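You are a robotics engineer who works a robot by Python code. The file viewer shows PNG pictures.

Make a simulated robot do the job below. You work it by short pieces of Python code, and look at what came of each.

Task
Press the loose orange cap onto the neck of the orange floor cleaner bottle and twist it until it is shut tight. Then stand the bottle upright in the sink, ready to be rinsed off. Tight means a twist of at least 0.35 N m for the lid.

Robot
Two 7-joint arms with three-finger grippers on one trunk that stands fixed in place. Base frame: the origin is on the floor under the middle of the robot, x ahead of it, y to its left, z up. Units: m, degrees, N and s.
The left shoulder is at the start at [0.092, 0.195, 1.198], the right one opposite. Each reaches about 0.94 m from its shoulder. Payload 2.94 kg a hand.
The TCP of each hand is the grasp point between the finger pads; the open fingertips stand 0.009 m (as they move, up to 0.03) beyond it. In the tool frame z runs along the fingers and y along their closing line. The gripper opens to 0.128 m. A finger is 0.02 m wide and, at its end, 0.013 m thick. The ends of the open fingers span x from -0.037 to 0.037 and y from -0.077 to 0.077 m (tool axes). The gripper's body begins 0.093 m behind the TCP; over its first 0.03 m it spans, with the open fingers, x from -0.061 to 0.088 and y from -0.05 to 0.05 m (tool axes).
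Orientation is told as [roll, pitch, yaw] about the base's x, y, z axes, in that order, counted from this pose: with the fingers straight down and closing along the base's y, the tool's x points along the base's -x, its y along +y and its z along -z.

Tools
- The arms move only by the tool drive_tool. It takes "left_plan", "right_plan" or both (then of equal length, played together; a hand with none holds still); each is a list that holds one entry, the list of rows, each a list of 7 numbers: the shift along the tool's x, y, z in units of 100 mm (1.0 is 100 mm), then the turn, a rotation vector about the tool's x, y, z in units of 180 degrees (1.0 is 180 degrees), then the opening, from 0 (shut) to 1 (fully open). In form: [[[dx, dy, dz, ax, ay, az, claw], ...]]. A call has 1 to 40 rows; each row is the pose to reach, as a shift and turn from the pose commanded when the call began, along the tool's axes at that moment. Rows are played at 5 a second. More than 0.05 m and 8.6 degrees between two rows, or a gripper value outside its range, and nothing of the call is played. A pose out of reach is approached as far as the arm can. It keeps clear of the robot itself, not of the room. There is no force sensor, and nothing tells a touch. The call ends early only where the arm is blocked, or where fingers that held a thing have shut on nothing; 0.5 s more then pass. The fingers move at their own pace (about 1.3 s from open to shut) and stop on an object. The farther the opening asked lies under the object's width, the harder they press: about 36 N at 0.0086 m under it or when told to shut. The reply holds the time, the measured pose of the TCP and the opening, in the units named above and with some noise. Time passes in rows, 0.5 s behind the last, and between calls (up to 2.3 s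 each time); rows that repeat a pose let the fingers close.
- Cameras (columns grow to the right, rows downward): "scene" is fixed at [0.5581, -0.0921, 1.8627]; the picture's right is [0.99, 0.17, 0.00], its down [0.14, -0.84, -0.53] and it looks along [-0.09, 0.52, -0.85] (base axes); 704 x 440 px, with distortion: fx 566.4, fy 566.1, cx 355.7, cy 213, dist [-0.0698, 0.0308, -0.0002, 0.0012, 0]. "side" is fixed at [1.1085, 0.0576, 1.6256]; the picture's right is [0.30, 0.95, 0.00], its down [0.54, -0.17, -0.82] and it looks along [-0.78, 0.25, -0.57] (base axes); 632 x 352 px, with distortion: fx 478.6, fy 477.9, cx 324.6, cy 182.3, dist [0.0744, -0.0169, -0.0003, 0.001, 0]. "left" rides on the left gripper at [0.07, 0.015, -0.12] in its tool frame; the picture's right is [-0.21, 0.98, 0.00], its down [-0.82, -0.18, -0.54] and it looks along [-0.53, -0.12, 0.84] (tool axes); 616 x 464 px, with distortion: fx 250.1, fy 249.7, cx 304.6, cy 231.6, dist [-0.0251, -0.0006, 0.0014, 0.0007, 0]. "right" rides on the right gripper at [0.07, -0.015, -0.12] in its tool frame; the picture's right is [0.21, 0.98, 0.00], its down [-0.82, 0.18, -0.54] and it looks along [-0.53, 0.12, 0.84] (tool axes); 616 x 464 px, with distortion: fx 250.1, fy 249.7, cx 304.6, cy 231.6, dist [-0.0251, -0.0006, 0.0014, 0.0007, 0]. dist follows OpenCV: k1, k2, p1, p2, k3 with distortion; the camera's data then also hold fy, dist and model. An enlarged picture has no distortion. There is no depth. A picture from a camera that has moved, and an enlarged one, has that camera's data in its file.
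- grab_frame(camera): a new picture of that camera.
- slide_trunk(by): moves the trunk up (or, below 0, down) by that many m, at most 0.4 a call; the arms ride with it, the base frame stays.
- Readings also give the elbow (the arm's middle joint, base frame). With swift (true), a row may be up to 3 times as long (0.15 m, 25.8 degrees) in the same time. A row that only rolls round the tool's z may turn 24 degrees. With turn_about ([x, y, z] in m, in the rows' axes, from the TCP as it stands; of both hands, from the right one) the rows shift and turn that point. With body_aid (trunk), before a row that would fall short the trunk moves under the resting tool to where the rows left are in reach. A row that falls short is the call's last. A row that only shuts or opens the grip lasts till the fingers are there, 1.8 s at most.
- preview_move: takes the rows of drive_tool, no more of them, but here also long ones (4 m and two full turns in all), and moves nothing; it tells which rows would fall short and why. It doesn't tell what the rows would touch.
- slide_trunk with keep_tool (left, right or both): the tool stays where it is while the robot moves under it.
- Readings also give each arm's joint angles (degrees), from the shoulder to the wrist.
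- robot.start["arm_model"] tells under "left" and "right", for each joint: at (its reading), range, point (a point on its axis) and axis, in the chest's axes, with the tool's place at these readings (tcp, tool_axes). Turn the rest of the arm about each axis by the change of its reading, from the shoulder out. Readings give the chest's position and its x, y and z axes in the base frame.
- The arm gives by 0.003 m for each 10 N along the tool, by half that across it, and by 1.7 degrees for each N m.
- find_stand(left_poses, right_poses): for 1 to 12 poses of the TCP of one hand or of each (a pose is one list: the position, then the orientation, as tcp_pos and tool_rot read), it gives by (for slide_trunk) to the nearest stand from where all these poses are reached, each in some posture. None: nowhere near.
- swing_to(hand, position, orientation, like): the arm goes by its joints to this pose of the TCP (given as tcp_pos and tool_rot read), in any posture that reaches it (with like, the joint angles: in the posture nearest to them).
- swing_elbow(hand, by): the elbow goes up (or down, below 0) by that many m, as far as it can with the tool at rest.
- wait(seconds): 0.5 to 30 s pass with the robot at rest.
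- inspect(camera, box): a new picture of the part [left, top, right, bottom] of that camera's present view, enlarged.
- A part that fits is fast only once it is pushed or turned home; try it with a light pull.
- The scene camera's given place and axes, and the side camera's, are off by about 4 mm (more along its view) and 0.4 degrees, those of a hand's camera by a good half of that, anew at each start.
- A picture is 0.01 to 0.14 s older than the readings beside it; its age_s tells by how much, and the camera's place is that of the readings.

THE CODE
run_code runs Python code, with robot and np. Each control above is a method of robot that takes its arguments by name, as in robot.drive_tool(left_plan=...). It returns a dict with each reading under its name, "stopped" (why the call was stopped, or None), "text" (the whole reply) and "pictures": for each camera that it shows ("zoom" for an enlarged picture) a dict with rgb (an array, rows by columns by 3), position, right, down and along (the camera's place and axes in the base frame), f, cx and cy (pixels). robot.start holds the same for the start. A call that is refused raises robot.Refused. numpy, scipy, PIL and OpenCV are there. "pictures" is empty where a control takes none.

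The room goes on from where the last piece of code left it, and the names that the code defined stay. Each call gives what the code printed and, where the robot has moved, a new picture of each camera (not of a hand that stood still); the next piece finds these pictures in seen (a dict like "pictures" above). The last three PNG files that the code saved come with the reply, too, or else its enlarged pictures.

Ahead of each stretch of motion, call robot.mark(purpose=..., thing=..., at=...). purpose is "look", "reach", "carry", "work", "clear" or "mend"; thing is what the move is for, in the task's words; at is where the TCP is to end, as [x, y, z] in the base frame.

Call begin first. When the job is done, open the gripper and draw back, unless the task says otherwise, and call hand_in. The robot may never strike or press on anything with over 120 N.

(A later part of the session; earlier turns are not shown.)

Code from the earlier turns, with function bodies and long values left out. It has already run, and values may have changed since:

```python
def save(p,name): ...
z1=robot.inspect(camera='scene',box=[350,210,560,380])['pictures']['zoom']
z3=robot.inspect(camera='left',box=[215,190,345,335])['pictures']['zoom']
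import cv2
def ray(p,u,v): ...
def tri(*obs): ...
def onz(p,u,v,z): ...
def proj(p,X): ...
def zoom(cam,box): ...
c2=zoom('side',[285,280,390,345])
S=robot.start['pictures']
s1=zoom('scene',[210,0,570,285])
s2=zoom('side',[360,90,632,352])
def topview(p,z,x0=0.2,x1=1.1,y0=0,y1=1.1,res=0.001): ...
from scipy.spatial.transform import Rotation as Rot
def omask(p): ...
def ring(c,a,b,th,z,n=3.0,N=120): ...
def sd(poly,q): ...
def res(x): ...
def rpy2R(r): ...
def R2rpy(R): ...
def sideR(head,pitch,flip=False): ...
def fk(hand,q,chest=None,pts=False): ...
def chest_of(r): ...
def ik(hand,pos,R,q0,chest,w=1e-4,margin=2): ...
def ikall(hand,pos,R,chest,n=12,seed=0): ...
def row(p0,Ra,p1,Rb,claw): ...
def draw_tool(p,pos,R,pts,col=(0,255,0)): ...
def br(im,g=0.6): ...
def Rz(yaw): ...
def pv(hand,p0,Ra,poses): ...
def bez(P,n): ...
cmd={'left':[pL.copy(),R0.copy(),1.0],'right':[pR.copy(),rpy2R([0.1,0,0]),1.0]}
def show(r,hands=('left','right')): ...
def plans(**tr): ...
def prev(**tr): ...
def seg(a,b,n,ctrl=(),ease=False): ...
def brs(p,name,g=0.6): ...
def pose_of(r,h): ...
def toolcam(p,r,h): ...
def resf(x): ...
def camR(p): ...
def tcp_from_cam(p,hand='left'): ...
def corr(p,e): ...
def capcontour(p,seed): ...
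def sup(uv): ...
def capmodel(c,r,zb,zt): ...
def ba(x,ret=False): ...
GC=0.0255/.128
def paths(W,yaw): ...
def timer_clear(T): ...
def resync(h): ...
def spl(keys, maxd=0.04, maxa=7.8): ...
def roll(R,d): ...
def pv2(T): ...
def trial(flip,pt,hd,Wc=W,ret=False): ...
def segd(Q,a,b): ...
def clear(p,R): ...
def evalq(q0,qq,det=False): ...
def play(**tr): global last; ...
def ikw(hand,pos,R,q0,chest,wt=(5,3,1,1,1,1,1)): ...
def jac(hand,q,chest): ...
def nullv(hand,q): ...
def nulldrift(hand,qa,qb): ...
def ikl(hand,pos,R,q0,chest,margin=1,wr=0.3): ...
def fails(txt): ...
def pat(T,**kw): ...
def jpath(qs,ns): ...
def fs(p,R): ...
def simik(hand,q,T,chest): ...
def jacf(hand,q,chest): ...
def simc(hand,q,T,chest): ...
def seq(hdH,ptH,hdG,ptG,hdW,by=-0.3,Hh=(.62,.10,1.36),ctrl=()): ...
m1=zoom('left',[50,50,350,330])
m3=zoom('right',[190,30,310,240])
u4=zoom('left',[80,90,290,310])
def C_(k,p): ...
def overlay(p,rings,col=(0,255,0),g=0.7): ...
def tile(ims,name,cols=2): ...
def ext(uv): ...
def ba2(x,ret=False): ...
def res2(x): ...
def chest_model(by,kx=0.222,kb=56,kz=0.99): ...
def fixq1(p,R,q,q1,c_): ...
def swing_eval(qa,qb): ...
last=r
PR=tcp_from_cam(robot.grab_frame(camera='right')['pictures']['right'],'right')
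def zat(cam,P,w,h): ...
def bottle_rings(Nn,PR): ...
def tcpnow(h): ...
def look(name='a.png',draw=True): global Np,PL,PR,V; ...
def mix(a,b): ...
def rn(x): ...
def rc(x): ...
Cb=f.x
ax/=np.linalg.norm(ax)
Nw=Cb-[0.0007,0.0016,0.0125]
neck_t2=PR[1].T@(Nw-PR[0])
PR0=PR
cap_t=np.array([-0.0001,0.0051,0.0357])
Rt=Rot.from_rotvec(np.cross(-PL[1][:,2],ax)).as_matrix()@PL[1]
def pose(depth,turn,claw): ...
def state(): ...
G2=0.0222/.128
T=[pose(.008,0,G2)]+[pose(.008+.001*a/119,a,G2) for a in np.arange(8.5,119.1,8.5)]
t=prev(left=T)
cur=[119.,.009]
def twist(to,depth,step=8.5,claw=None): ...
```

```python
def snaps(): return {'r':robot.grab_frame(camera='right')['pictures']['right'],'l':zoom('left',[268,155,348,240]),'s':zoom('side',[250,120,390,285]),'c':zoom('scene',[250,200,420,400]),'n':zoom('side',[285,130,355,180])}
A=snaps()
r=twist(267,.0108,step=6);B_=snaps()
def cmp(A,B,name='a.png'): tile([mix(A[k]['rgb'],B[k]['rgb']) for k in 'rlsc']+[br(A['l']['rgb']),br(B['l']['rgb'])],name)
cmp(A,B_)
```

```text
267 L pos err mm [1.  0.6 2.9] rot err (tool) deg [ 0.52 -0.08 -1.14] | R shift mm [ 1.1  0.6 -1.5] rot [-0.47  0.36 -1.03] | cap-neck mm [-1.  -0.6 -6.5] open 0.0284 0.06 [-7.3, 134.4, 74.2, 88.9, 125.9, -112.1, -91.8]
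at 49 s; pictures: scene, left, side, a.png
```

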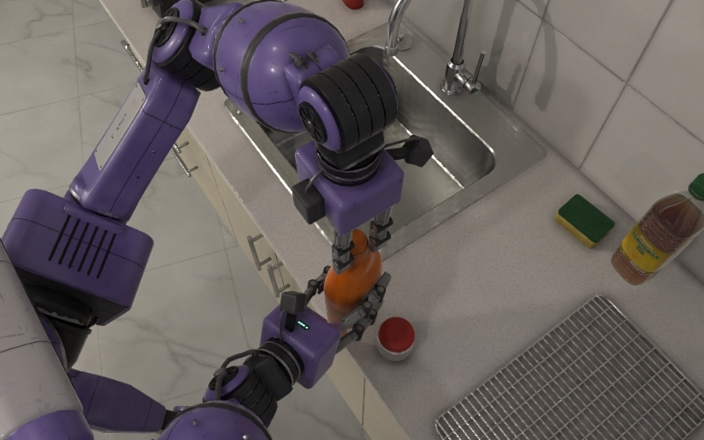

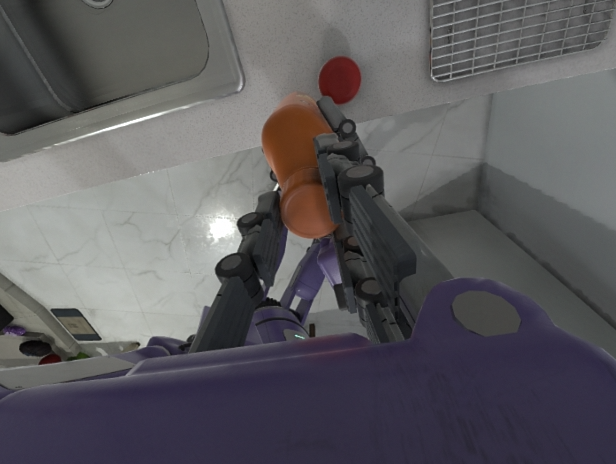

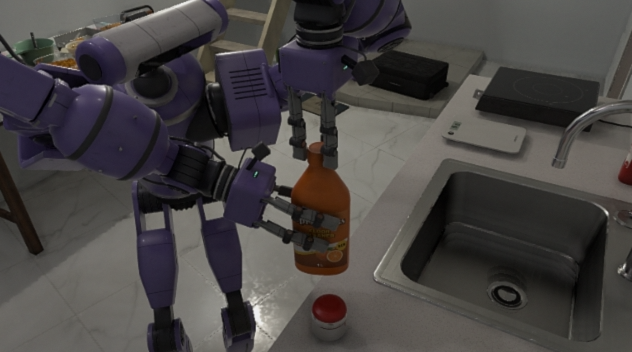

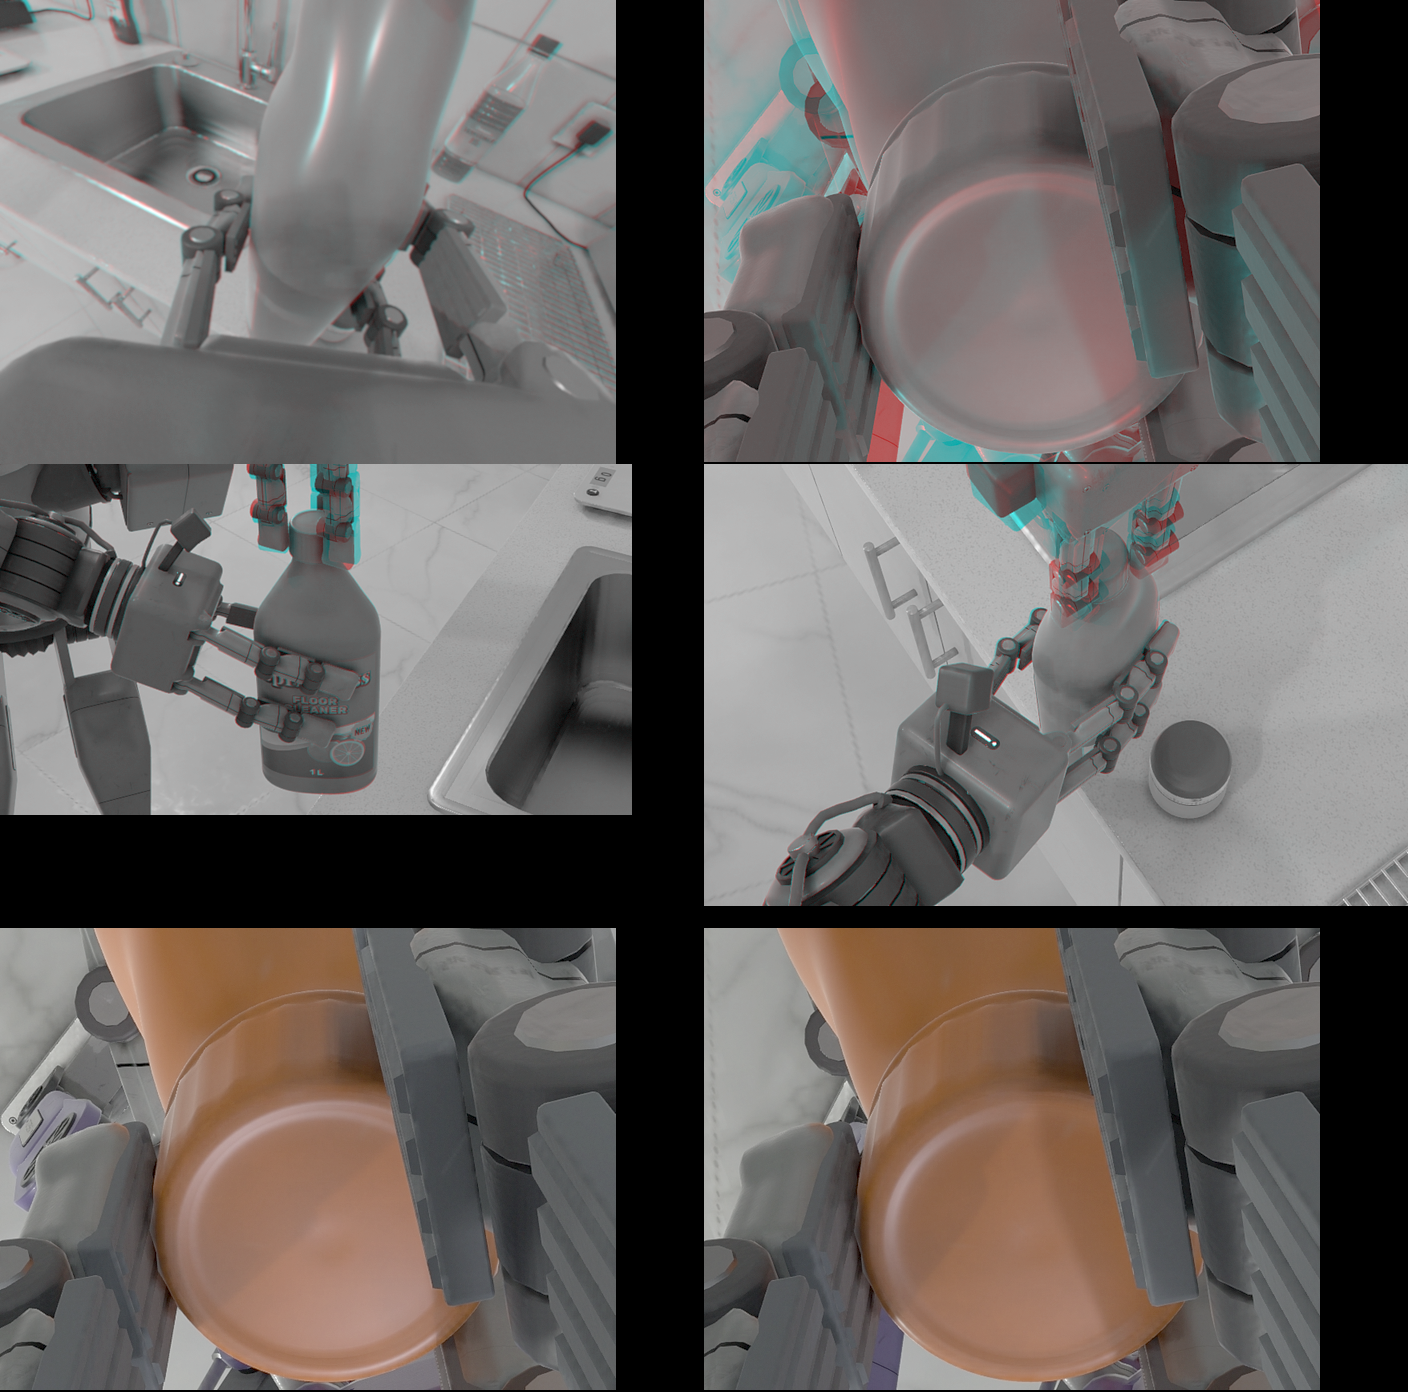

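```python
A=B_
r=twist(274,.0105,step=7);B_=snaps();cmp(A,B_)
```

```text
274 L pos err mm [0.6 0.1 2. ] rot err (tool) deg [ 0.39 -0.06 -1.41] | R shift mm [-0.6 -1.  -1.5] rot [-0.4   0.2  -1.11] | cap-neck mm [ 0.7  0.6 -7. ] open 0.0284 0.06 [-7.7, 134.3, 74.7, 89.0, 125.7, -112.2, -98.5]
at 50 s; pictures: scene, left, side, a.png
```

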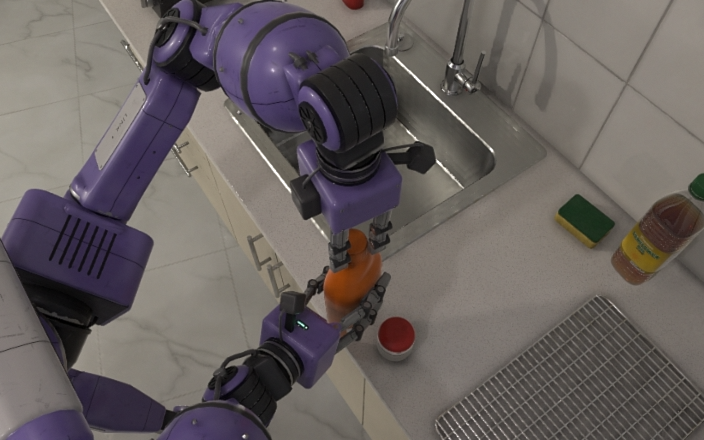

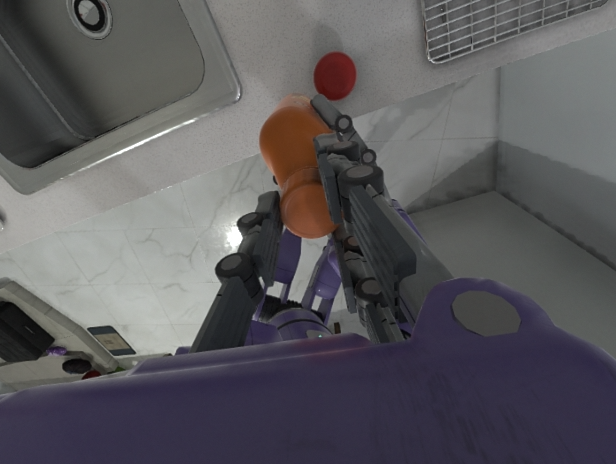

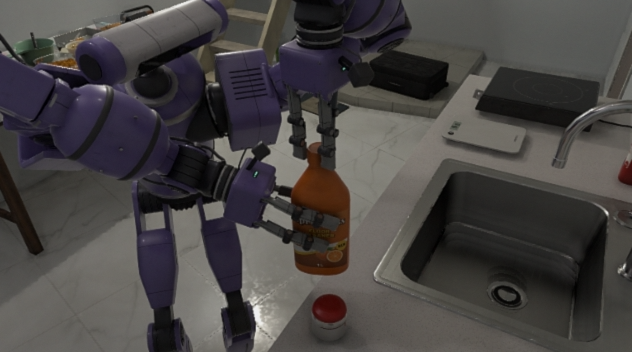

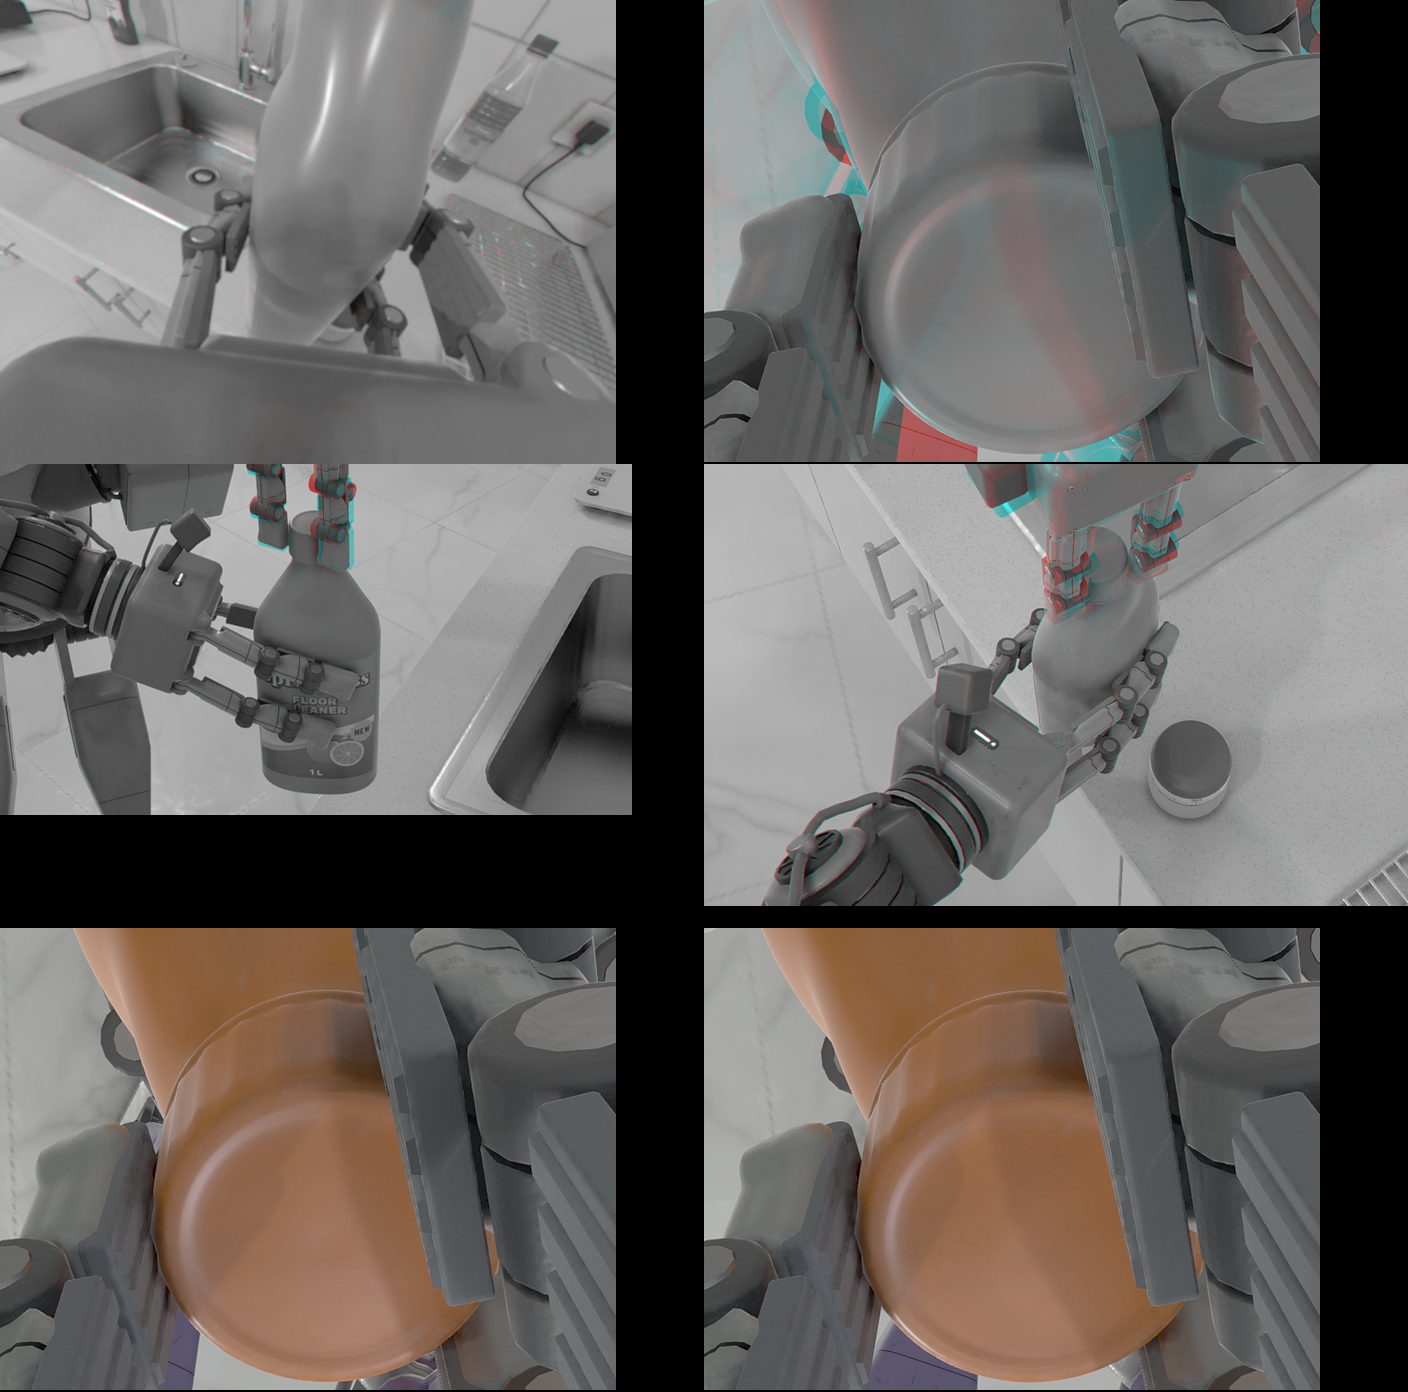

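```python
A=B_
robot.mark(purpose='work',thing='orange cap, light pull to check it',at=pose(.002,274,G2)[0].tolist())
r=play(left=[pose(.006,274,G2),pose(.002,274,G2)]);cur[:]=[274,.002];state();B_=snaps()
tile([mix(A[k]['rgb'],B_[k]['rgb']) for k in 'lsn']+[br(B_['n']['rgb'])],'a.png')
```

```text
L pos err mm [-0.7  0.4 -4.3] rot err (tool) deg [ 0.49  0.09 -1.27] | R shift mm [1.  0.2 3.1] rot [-0.21  0.08 -1.1 ] | cap-neck mm [-1.9  0.1 -9.4] open 0.0284 0.06 [-9.1, 134.5, 77.0, 88.4, 125.1, -113.2, -98.3]
at 50 s; pictures: scene, right, left, side, a.png
```

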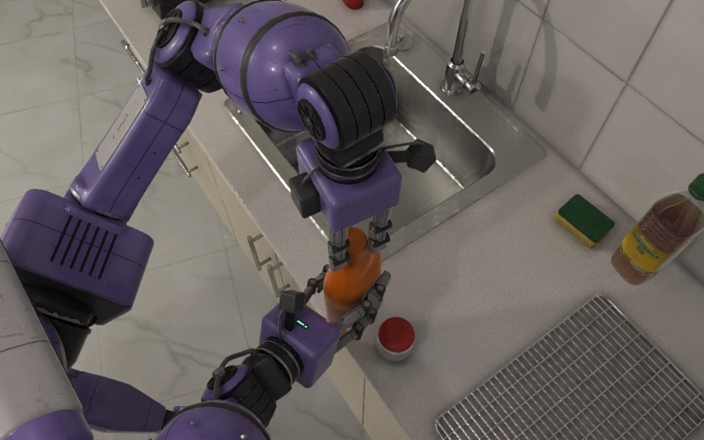

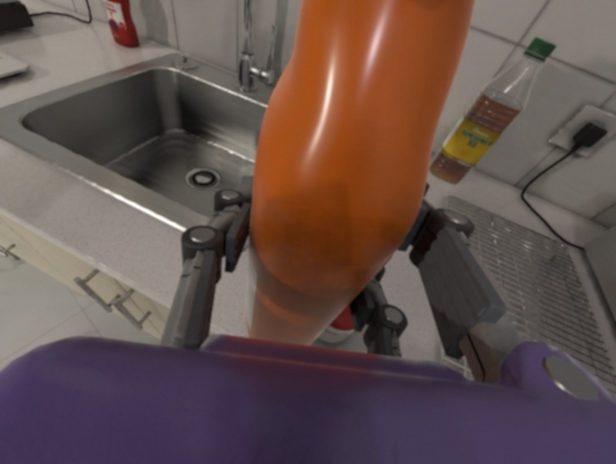

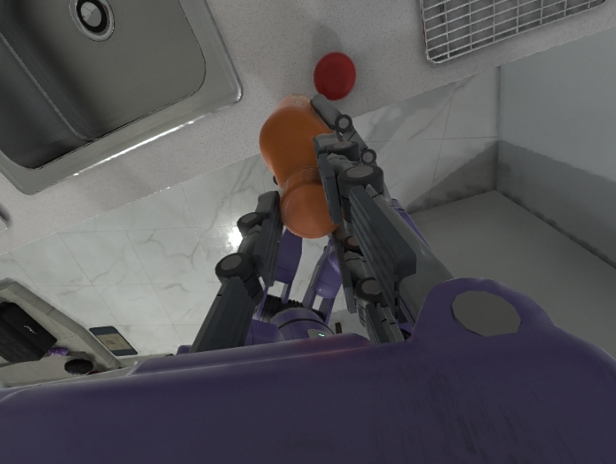

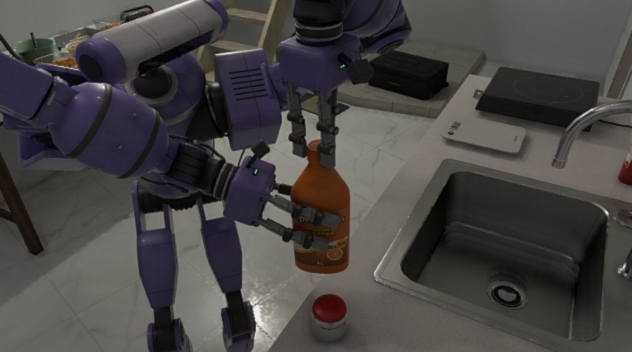

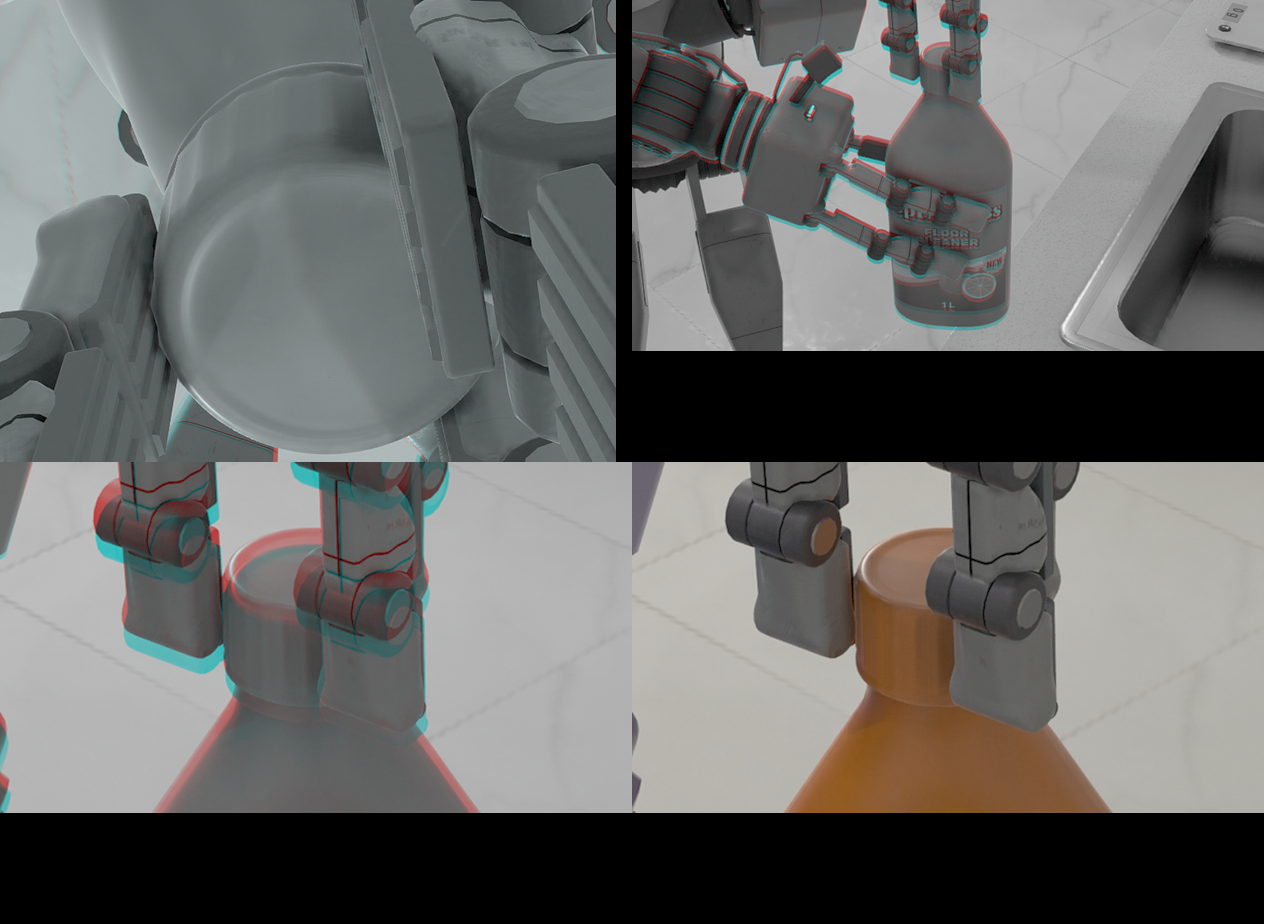

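```python
def ortho(p,z,x0,x1,y0,y1,res=.0005):
    xs=np.arange(x0,x1,res);ys=np.arange(y1,y0,-res);X_,Y_=np.meshgrid(xs,ys)
    uv=proj(p,np.stack([X_.ravel(),Y_.ravel(),np.full(X_.size,z)],1)).reshape(X_.shape+(2,)).astype(np.float32)
    g=cv2.remap(cv2.cvtColor(p['rgb'],cv2.COLOR_RGB2GRAY).astype(np.float32),uv[...,0],uv[...,1],cv2.INTER_LINEAR)
    return cv2.GaussianBlur(g,(0,0),1.5)-cv2.GaussianBlur(g,(0,0),8)
for z in np.arange(.900,.917,.002):
    a=ortho(C_('scene',z1),z,.58,.66,.33,.41);b=ortho(C_('left',z3),z,.585,.655,.335,.405)
    m=cv2.matchTemplate(a,b,cv2.TM_CCOEFF_NORMED);print(round(z,3),round(m.max(),2),np.array(np.unravel_index(m.argmax(),m.shape))-10)
Sp=np.array([.472,.578])
im=topview(C_('left',u4),.741,.25,.75,.40,.85);im2=topview(C_('left',m1),.741,.25,.75,.40,.85);im3=topview(C_('left',m1),.91,.25,.75,.40,.85)
for i_ in (im,im2,im3):
    Q=ring(Sp,.0493,.0302,np.radians(65),0,2.7);cv2.polylines(i_,[np.stack([(Q[:,0]-.25)*1000,(.85-Q[:,1])*1000],1).astype(np.int32)],True,(255,120,0),2)
tile([br(im),br(im2),br(im3)],'a.png',3)
print('spout',tri((C_('scene',s1),352,88),(C_('side',s2),502,102),(C_('right',m3),234,193)))
yawL=R2rpy(cmd['left'][1]);print(yawL,cmd['left'][1][:,0])
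```

```text
0.9 0.89 [-9 -9]
0.902 0.89 [-7 -7]
0.904 0.89 [-4 -5]
0.906 0.9 [-2 -3]
0.908 0.88 [ 1 -1]
0.91 0.9 [3 1]
0.912 0.89 [5 3]
0.914 0.89 [8 5]
0.916 0.89 [10  7]
spout (array([0.4775, 0.7333, 1.1126]), [0.0036, 0.0027, 0.0017])
[  -0.5332    0.5324 -143.7897] [0.8068 0.5907 0.0093]
at 50 s; pictures: a.png
```

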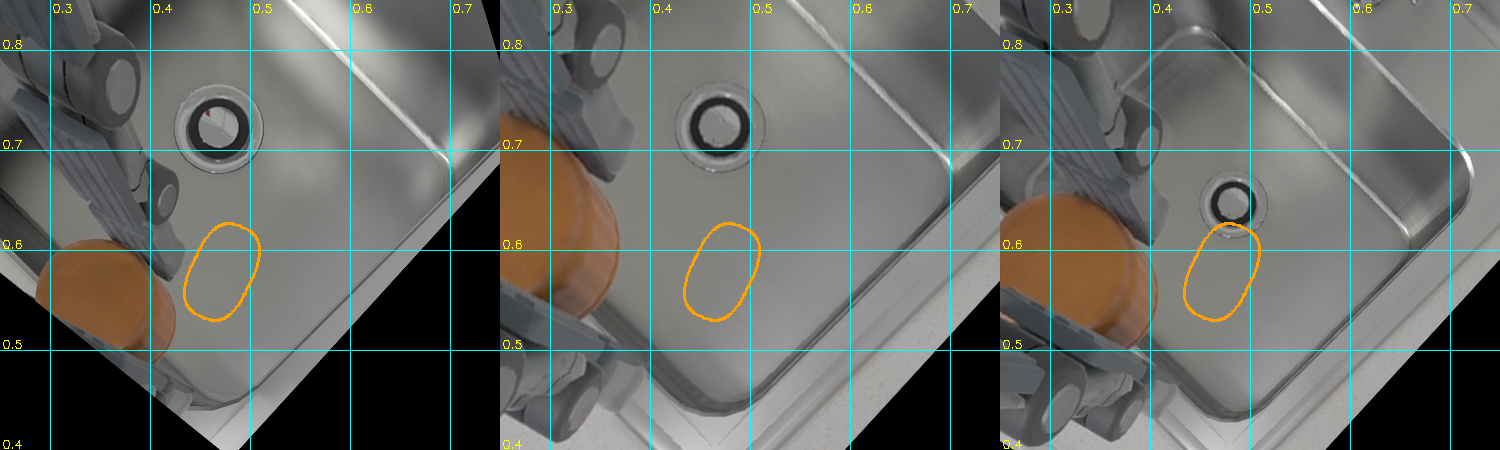

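```python
Sp=np.array([.48,.585])
a=cmd['left'];Rv=Rz(-143.8)
def at(x,y,z): return (np.array([x,y,z])-Rv@np.array([0,cap_t[1],0]),Rv,G2)
T1=seg(a,at(*Sp,1.17),13,ctrl=(a[0]+0.16*np.array([np.cos(np.radians(65)),np.sin(np.radians(65)),-.05]),at(Sp[0],Sp[1]-.01,1.25)[0],at(*Sp,1.25)[0]))
T=T1+[at(*Sp,z) for z in (1.14,1.11,1.08,1.055,1.035,1.022,1.016)]
print(np.array([t[0] for t in T]).round(3));t=prev(left=T);print(t);assert t.startswith('every')
robot.mark(purpose='clear',thing='orange floor cleaner bottle, right hand lets go',at=cmd['right'][0].tolist())
r=play(right=[(cmd['right'][0],cmd['right'][1],1.0)]);show(r);assert not r['stopped'] and r['right_opening']>0.12 and r['left_opening']>0.026
robot.mark(purpose='carry',thing='orange floor cleaner bottle into the sink',at=at(*Sp,1.001)[0].tolist())
r=play(left=T);show(r)
def sinklook():
    global PL,Y
    PL=tcpnow('left');cb=PL[0]+PL[1]@cap_t
    Y=[('side',zoom('side',[400,165,560,352])),('scene',zoom('scene',[310,130,450,270])),('left',zoom('left',[215,60,405,250])),('right',robot.grab_frame(camera='right')['pictures']['right'])]
    R_=[ring(cb,.0493,.0302,np.radians(62),cb[2]+.0075-1.1422+z,2.7) for z in (.915,1.067)]+[ring(cb,.0195,.0195,0,cb[2],2)]
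    tile([overlay(C_(k,p),R_,g=.55) for k,p in Y],'a.png');print(PL[0],R2rpy(PL[1]),PL[0]-cmd['left'][0])
sinklook()
```

```text
[[0.504 0.293 1.262]
 [0.512 0.34  1.259]
 [0.514 0.385 1.257]
 [0.512 0.428 1.255]
 [0.507 0.466 1.252]
 [0.501 0.5   1.249]
 [0.494 0.528 1.245]
 [0.488 0.551 1.24 ]
 [0.483 0.567 1.232]
 [0.48  0.579 1.222]
 [0.478 0.585 1.209]
 [0.477 0.588 1.192]
 [0.477 0.589 1.17 ]
 [0.477 0.589 1.14 ]
 [0.477 0.589 1.11 ]
 [0.477 0.589 1.08 ]
 [0.477 0.589 1.055]
 [0.477 0.589 1.035]
 [0.477 0.589 1.022]
 [0.477 0.589 1.016]]
every row is in reach
t 51.5 stopped None
  left [0.4888, 0.2486, 1.2614] [-0.4, 0.4, -143.7] 0.0284 [-9.2, 134.3, 77.2, 88.3, 125.3, -113.0, -99.5] | cmd [0.4879, 0.2476, 1.2639] [-0.5, 0.5, -143.8]
  right [0.4909, 0.2447, 1.1097] [0.0, 71.9, -114.8] 0.1278 [161.3, 43.2, -119.0, 127.7, -8.0, -35.1, -41.6] | cmd [0.49, 0.245, 1.11] [0.0, 72.0, -115.0]
t 56.5 stopped None
  left [0.4782, 0.5876, 1.0171] [0.4, -0.1, -143.7] 0.0284 [14.7, 96.0, 32.2, 83.2, 92.5, -104.5, -143.9] | cmd [0.477, 0.5891, 1.016] [0.0, 0.0, -143.8]
  right [0.4907, 0.2452, 1.1097] [0.1, 71.9, -114.8] 0.1278 [161.6, 43.3, -119.0, 127.7, -7.9, -35.0, -41.6] | cmd [0.49, 0.245, 1.11] [0.0, 72.0, -115.0]
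[0.4784 0.5887 1.0169] [   0.501    -0.056  -143.6632] [ 0.0014 -0.0004  0.0009]
at 57 s; pictures: scene, right, left, side, a.png
```

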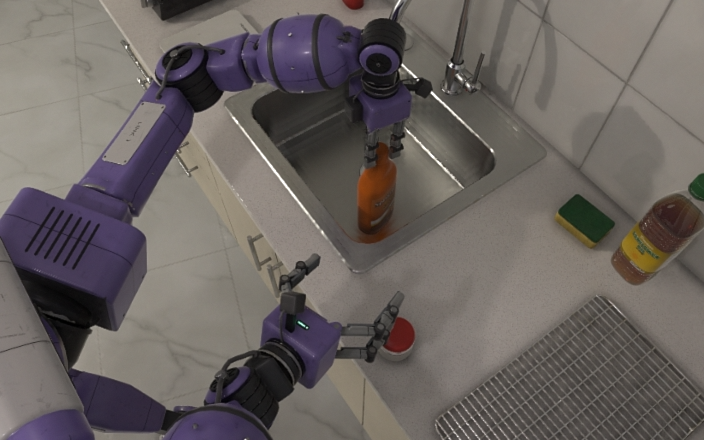

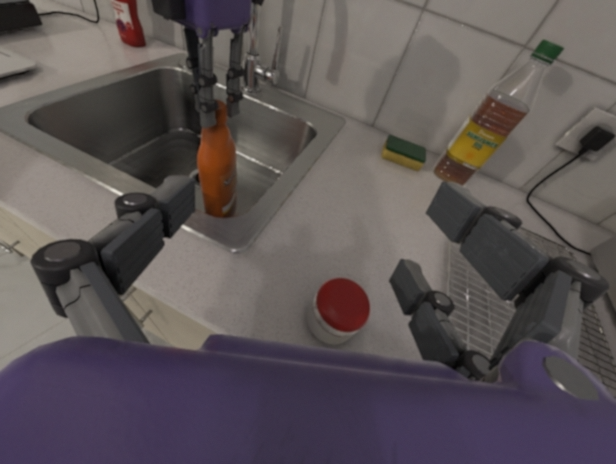

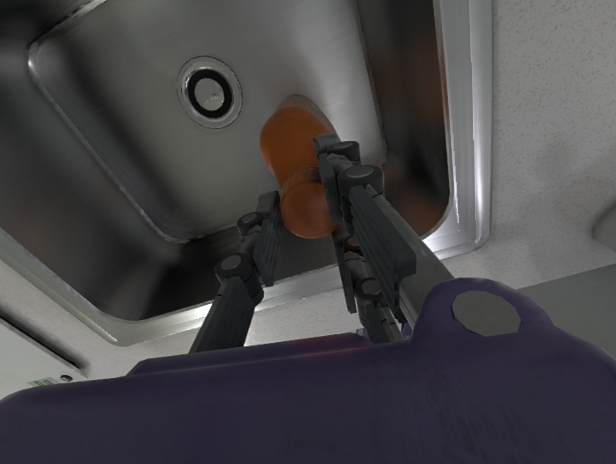

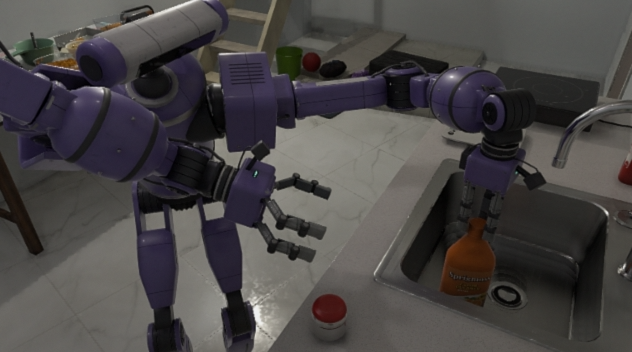

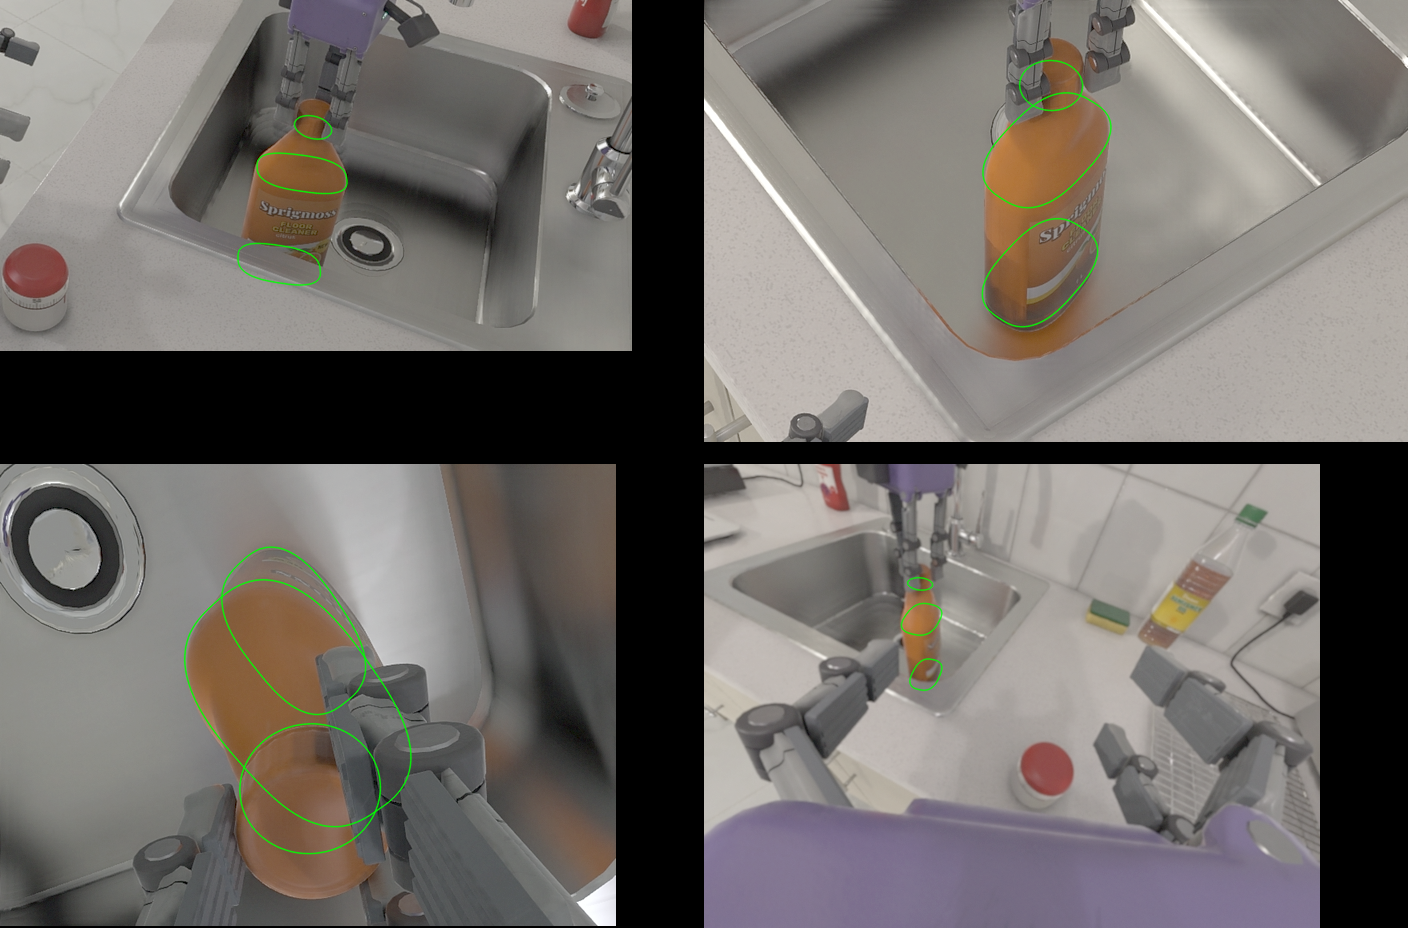

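```python
Y0=Y;PL0=PL
r=play(left=[at(*Sp,z) for z in (1.010,1.005,1.001,0.997)]);show(r,['left']);sinklook()
def shift(a,b,box):
    x0,y0,x1,y1=box;ga=cv2.cvtColor(a['rgb'],cv2.COLOR_RGB2GRAY);gb=cv2.cvtColor(b['rgb'],cv2.COLOR_RGB2GRAY)
    m=cv2.matchTemplate(cv2.resize(gb[y0-20:y1+30,x0-20:x1+20],None,fx=4,fy=4),cv2.resize(ga[y0:y1,x0:x1],None,fx=4,fy=4),cv2.TM_CCOEFF_NORMED);iy,ix=np.unravel_index(m.argmax(),m.shape);return np.array([ix/4-20,iy/4-20])
s_=shift(Y0[0][1],Y[0][1],(258,195,330,235));pp=proj(C_('side',Y[0][1]),[[.505,.57,.86],[.505,.57,.85]]);print('bottle sank mm',10*s_[1]/(pp[1,1]-pp[0,1]))
```

```text
t 57.7 stopped None
  left [0.4789, 0.5872, 1.0007] [0.4, 0.0, -143.7] 0.0284 [14.3, 94.7, 31.1, 84.3, 91.7, -103.0, -143.6] | cmd [0.477, 0.5891, 0.997] [0.0, 0.0, -143.8]
[0.4788 0.5874 1.0003] [   0.4137    0.0315 -143.6701] [ 0.0018 -0.0017  0.0033]
bottle sank mm 16.347310374573038
at 58 s; pictures: scene, left, side, a.png
```

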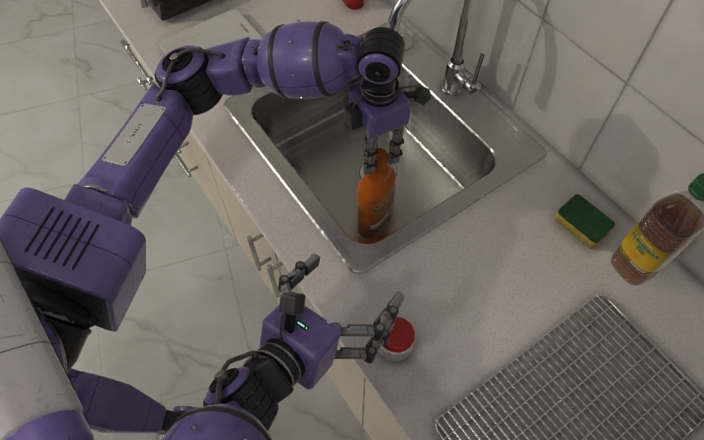

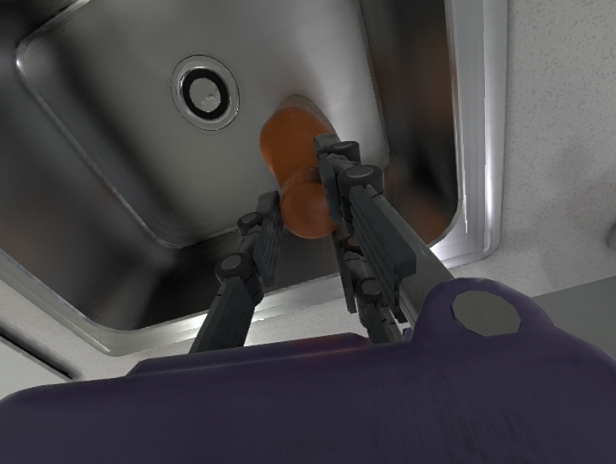

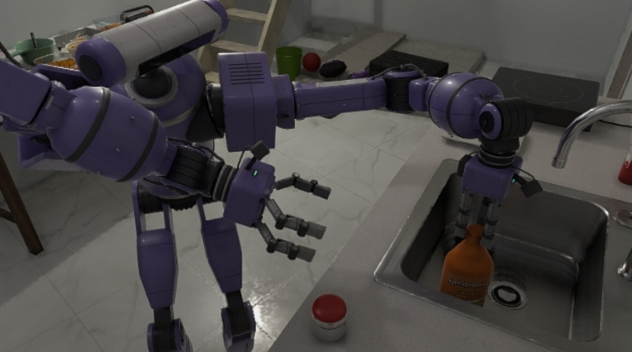

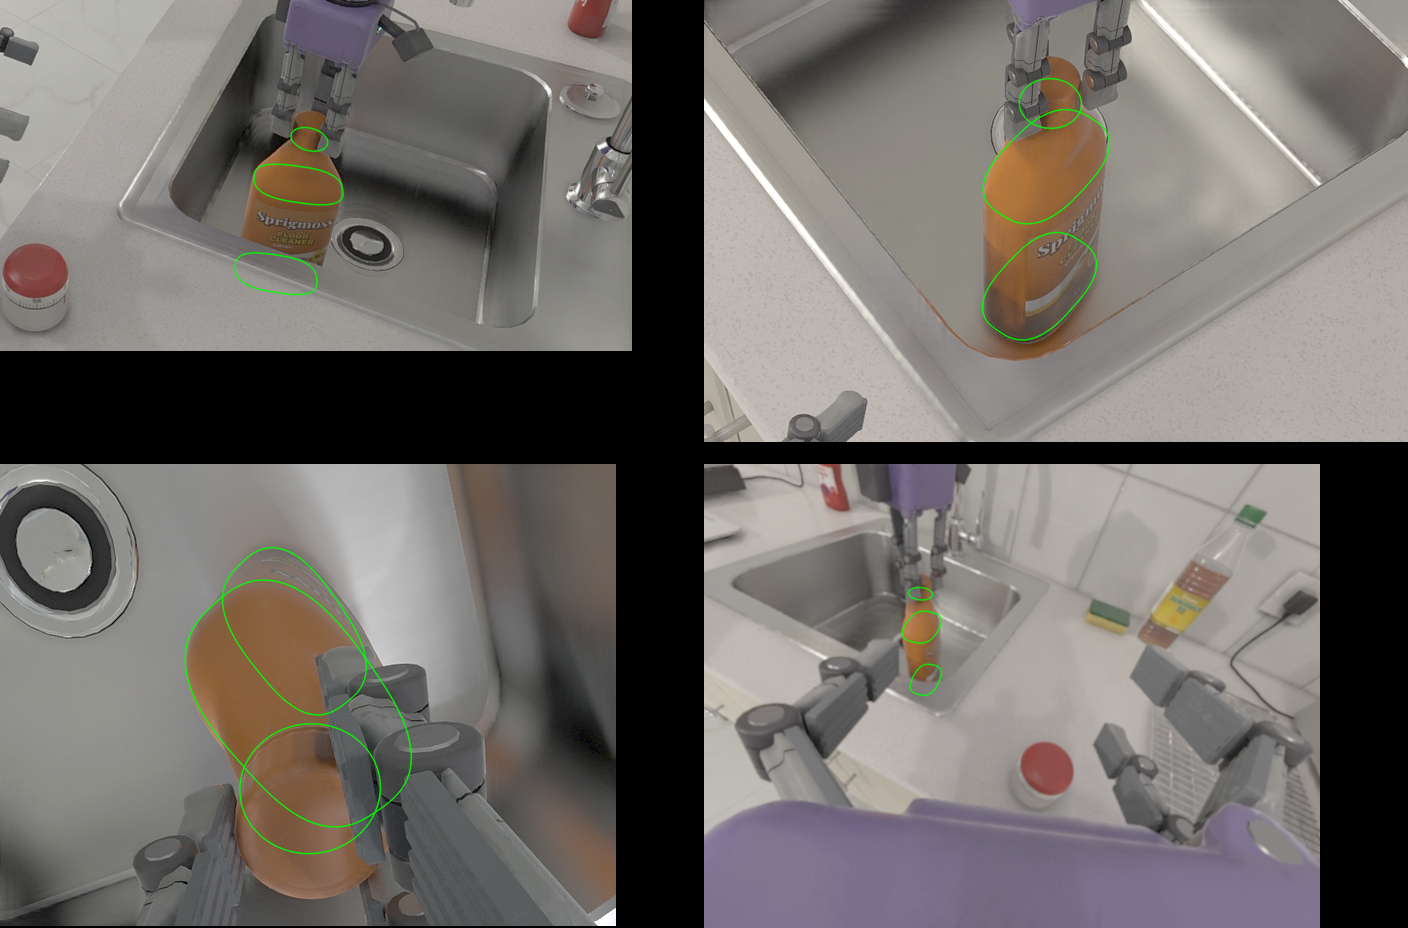

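```python
a=cmd['left'];o=(a[0],a[1],0.5);end=(a[0]+[-0.03,-0.10,0.15],a[1],0.8)
T=[o]+seg(o,end,7,ctrl=(a[0]+[0,0,.12],))
t=prev(left=T);print(t);assert t.startswith('every')
robot.mark(purpose='clear',thing='orange floor cleaner bottle',at=end[0].tolist())
r=play(left=T);show(r)
f1=zoom('side',[425,210,525,310]);f2=zoom('scene',[325,135,430,255]);f3=zoom('right',[170,95,270,230]);f4=robot.grab_frame(camera='scene')['pictures']['scene'];f5=zoom('side',[285,280,390,345])
tile([br(f1['rgb']),br(f2['rgb']),br(f3['rgb']),mix(S['scene']['rgb'],f4['rgb']),mix(c2['rgb'],f5['rgb']),mix(S['side']['rgb'],robot.grab_frame(camera='side')['pictures']['side']['rgb'])],'a.png')
print('shift since release px',shift(Y[0][1],zoom('side',[400,165,560,352]),(258,205,328,245)))
```

```text
every row is in reach
t 61.0 stopped None
  left [0.4484, 0.4881, 1.1448] [0.5, 0.0, -143.7] 0.1027 [-9.1, 104.2, 68.3, 92.7, 105.3, -114.9, -127.3] | cmd [0.447, 0.4891, 1.147] [0.0, 0.0, -143.8]
  right [0.4896, 0.2454, 1.11] [0.1, 71.9, -114.7] 0.1278 [161.5, 43.2, -119.0, 127.7, -7.9, -35.0, -41.6] | cmd [0.49, 0.245, 1.11] [0.0, 72.0, -115.0]
shift since release px [-10.75  -9.75]
at 61 s; pictures: scene, left, side, a.png
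```

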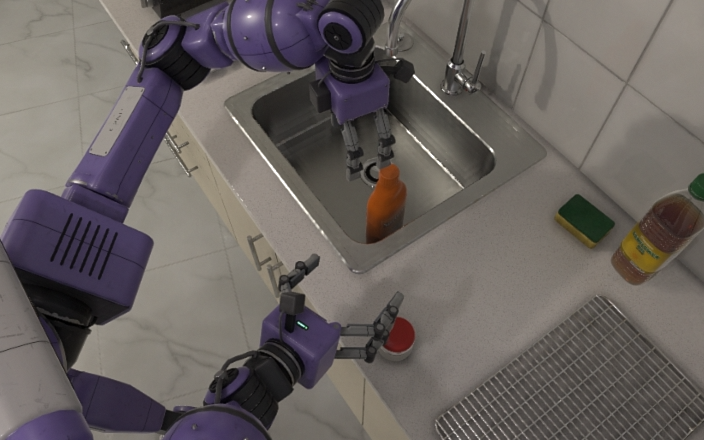

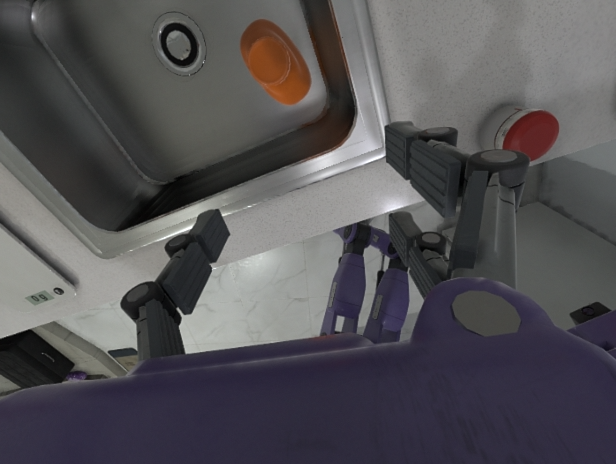

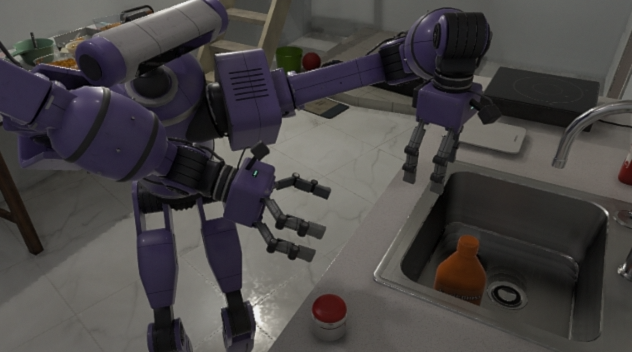

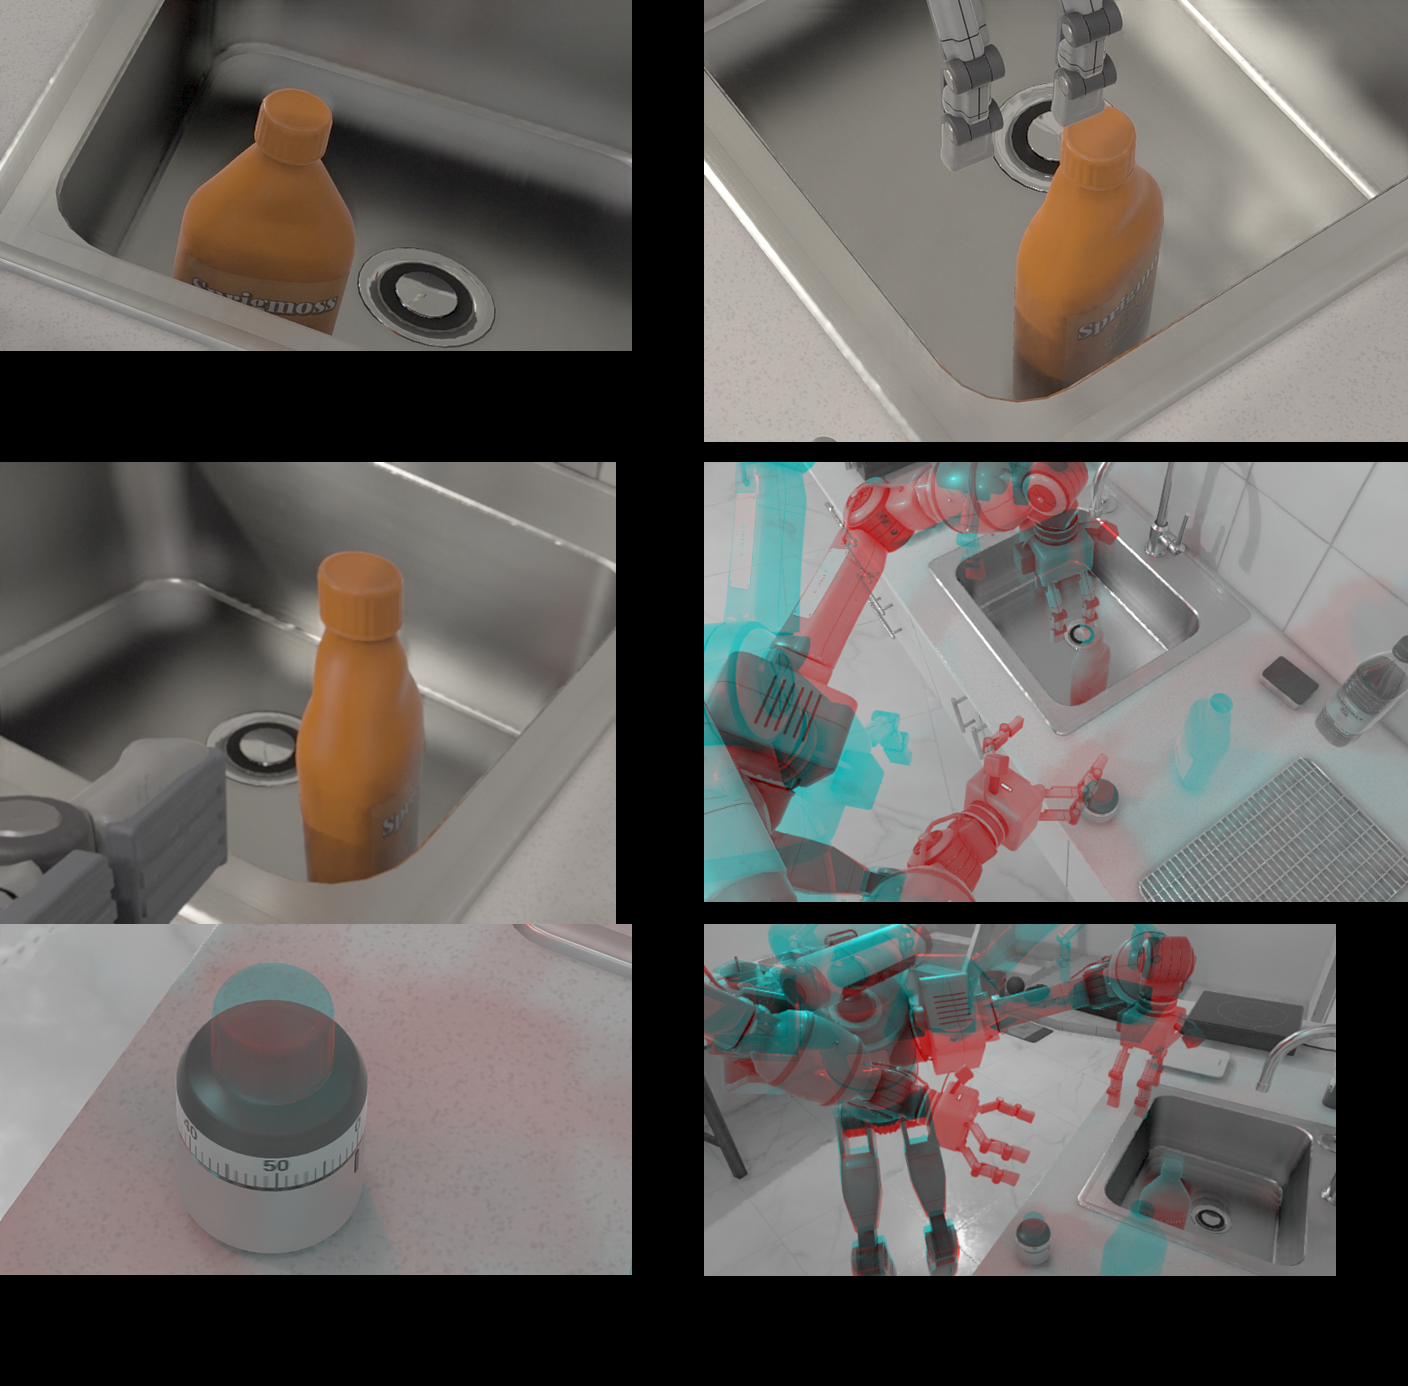

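```python
f6=zoom('left',[225,5,335,115])
VF=[('side',f1),('scene',f2),('right',f3),('left',f6)]
ct,res_=tri((C_('side',f1),297,110),(C_('right',f3),361,110),(C_('scene',f2),395,133));print('cap top',ct,res_,'at release',PL[0]+PL[1]@(cap_t-[0,0,.0241]))
cb=ct-[0,0,.0241]
R_=[ring(cb,.0493,.0302,np.radians(62),cb[2]+.0075-1.1422+z,2.7) for z in (.915,1.067)]+[ring(cb,.0195,.0195,0,cb[2],2)]
tile([overlay(C_(k,p),R_,g=.6) for k,p in VF],'a.png')
print(last['text'])
```

```text
cap top [0.5079 0.5483 0.9893] [0.0005, 0.0008, 0.0005] at release [0.4817 0.5831 0.9887]
clock: 61.0
left_tcp_pos: [0.4484, 0.4881, 1.1448]
left_tool_rot: [0.5, 0.0, -143.7]
left_opening: 0.1027
left_joint angles: [-9.1, 104.2, 68.3, 92.7, 105.3, -114.9, -127.3]
left_elbow: [0.1501, 0.5446, 1.2326]
right_tcp_pos: [0.4896, 0.2454, 1.11]
right_tool_rot: [0.1, 71.9, -114.7]
right_opening: 0.1278
right_joint angles: [161.5, 43.2, -119.0, 127.7, -7.9, -35.0, -41.6]
right_elbow: [0.392, -0.2213, 1.3969]
left joints allow a turn about the tool's z of: [40.0, -300.0]
trunk travel left (down, up): [-0.355, 0.192]
chest position: [0.0624, -0.0007, 1.1487]
chest axes: [[0.8509, -0.0001, -0.5254], [0.0, 1.0, -0.0001], [0.5254, 0.0001, 0.8509]]
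at 61 s; pictures: a.png
```

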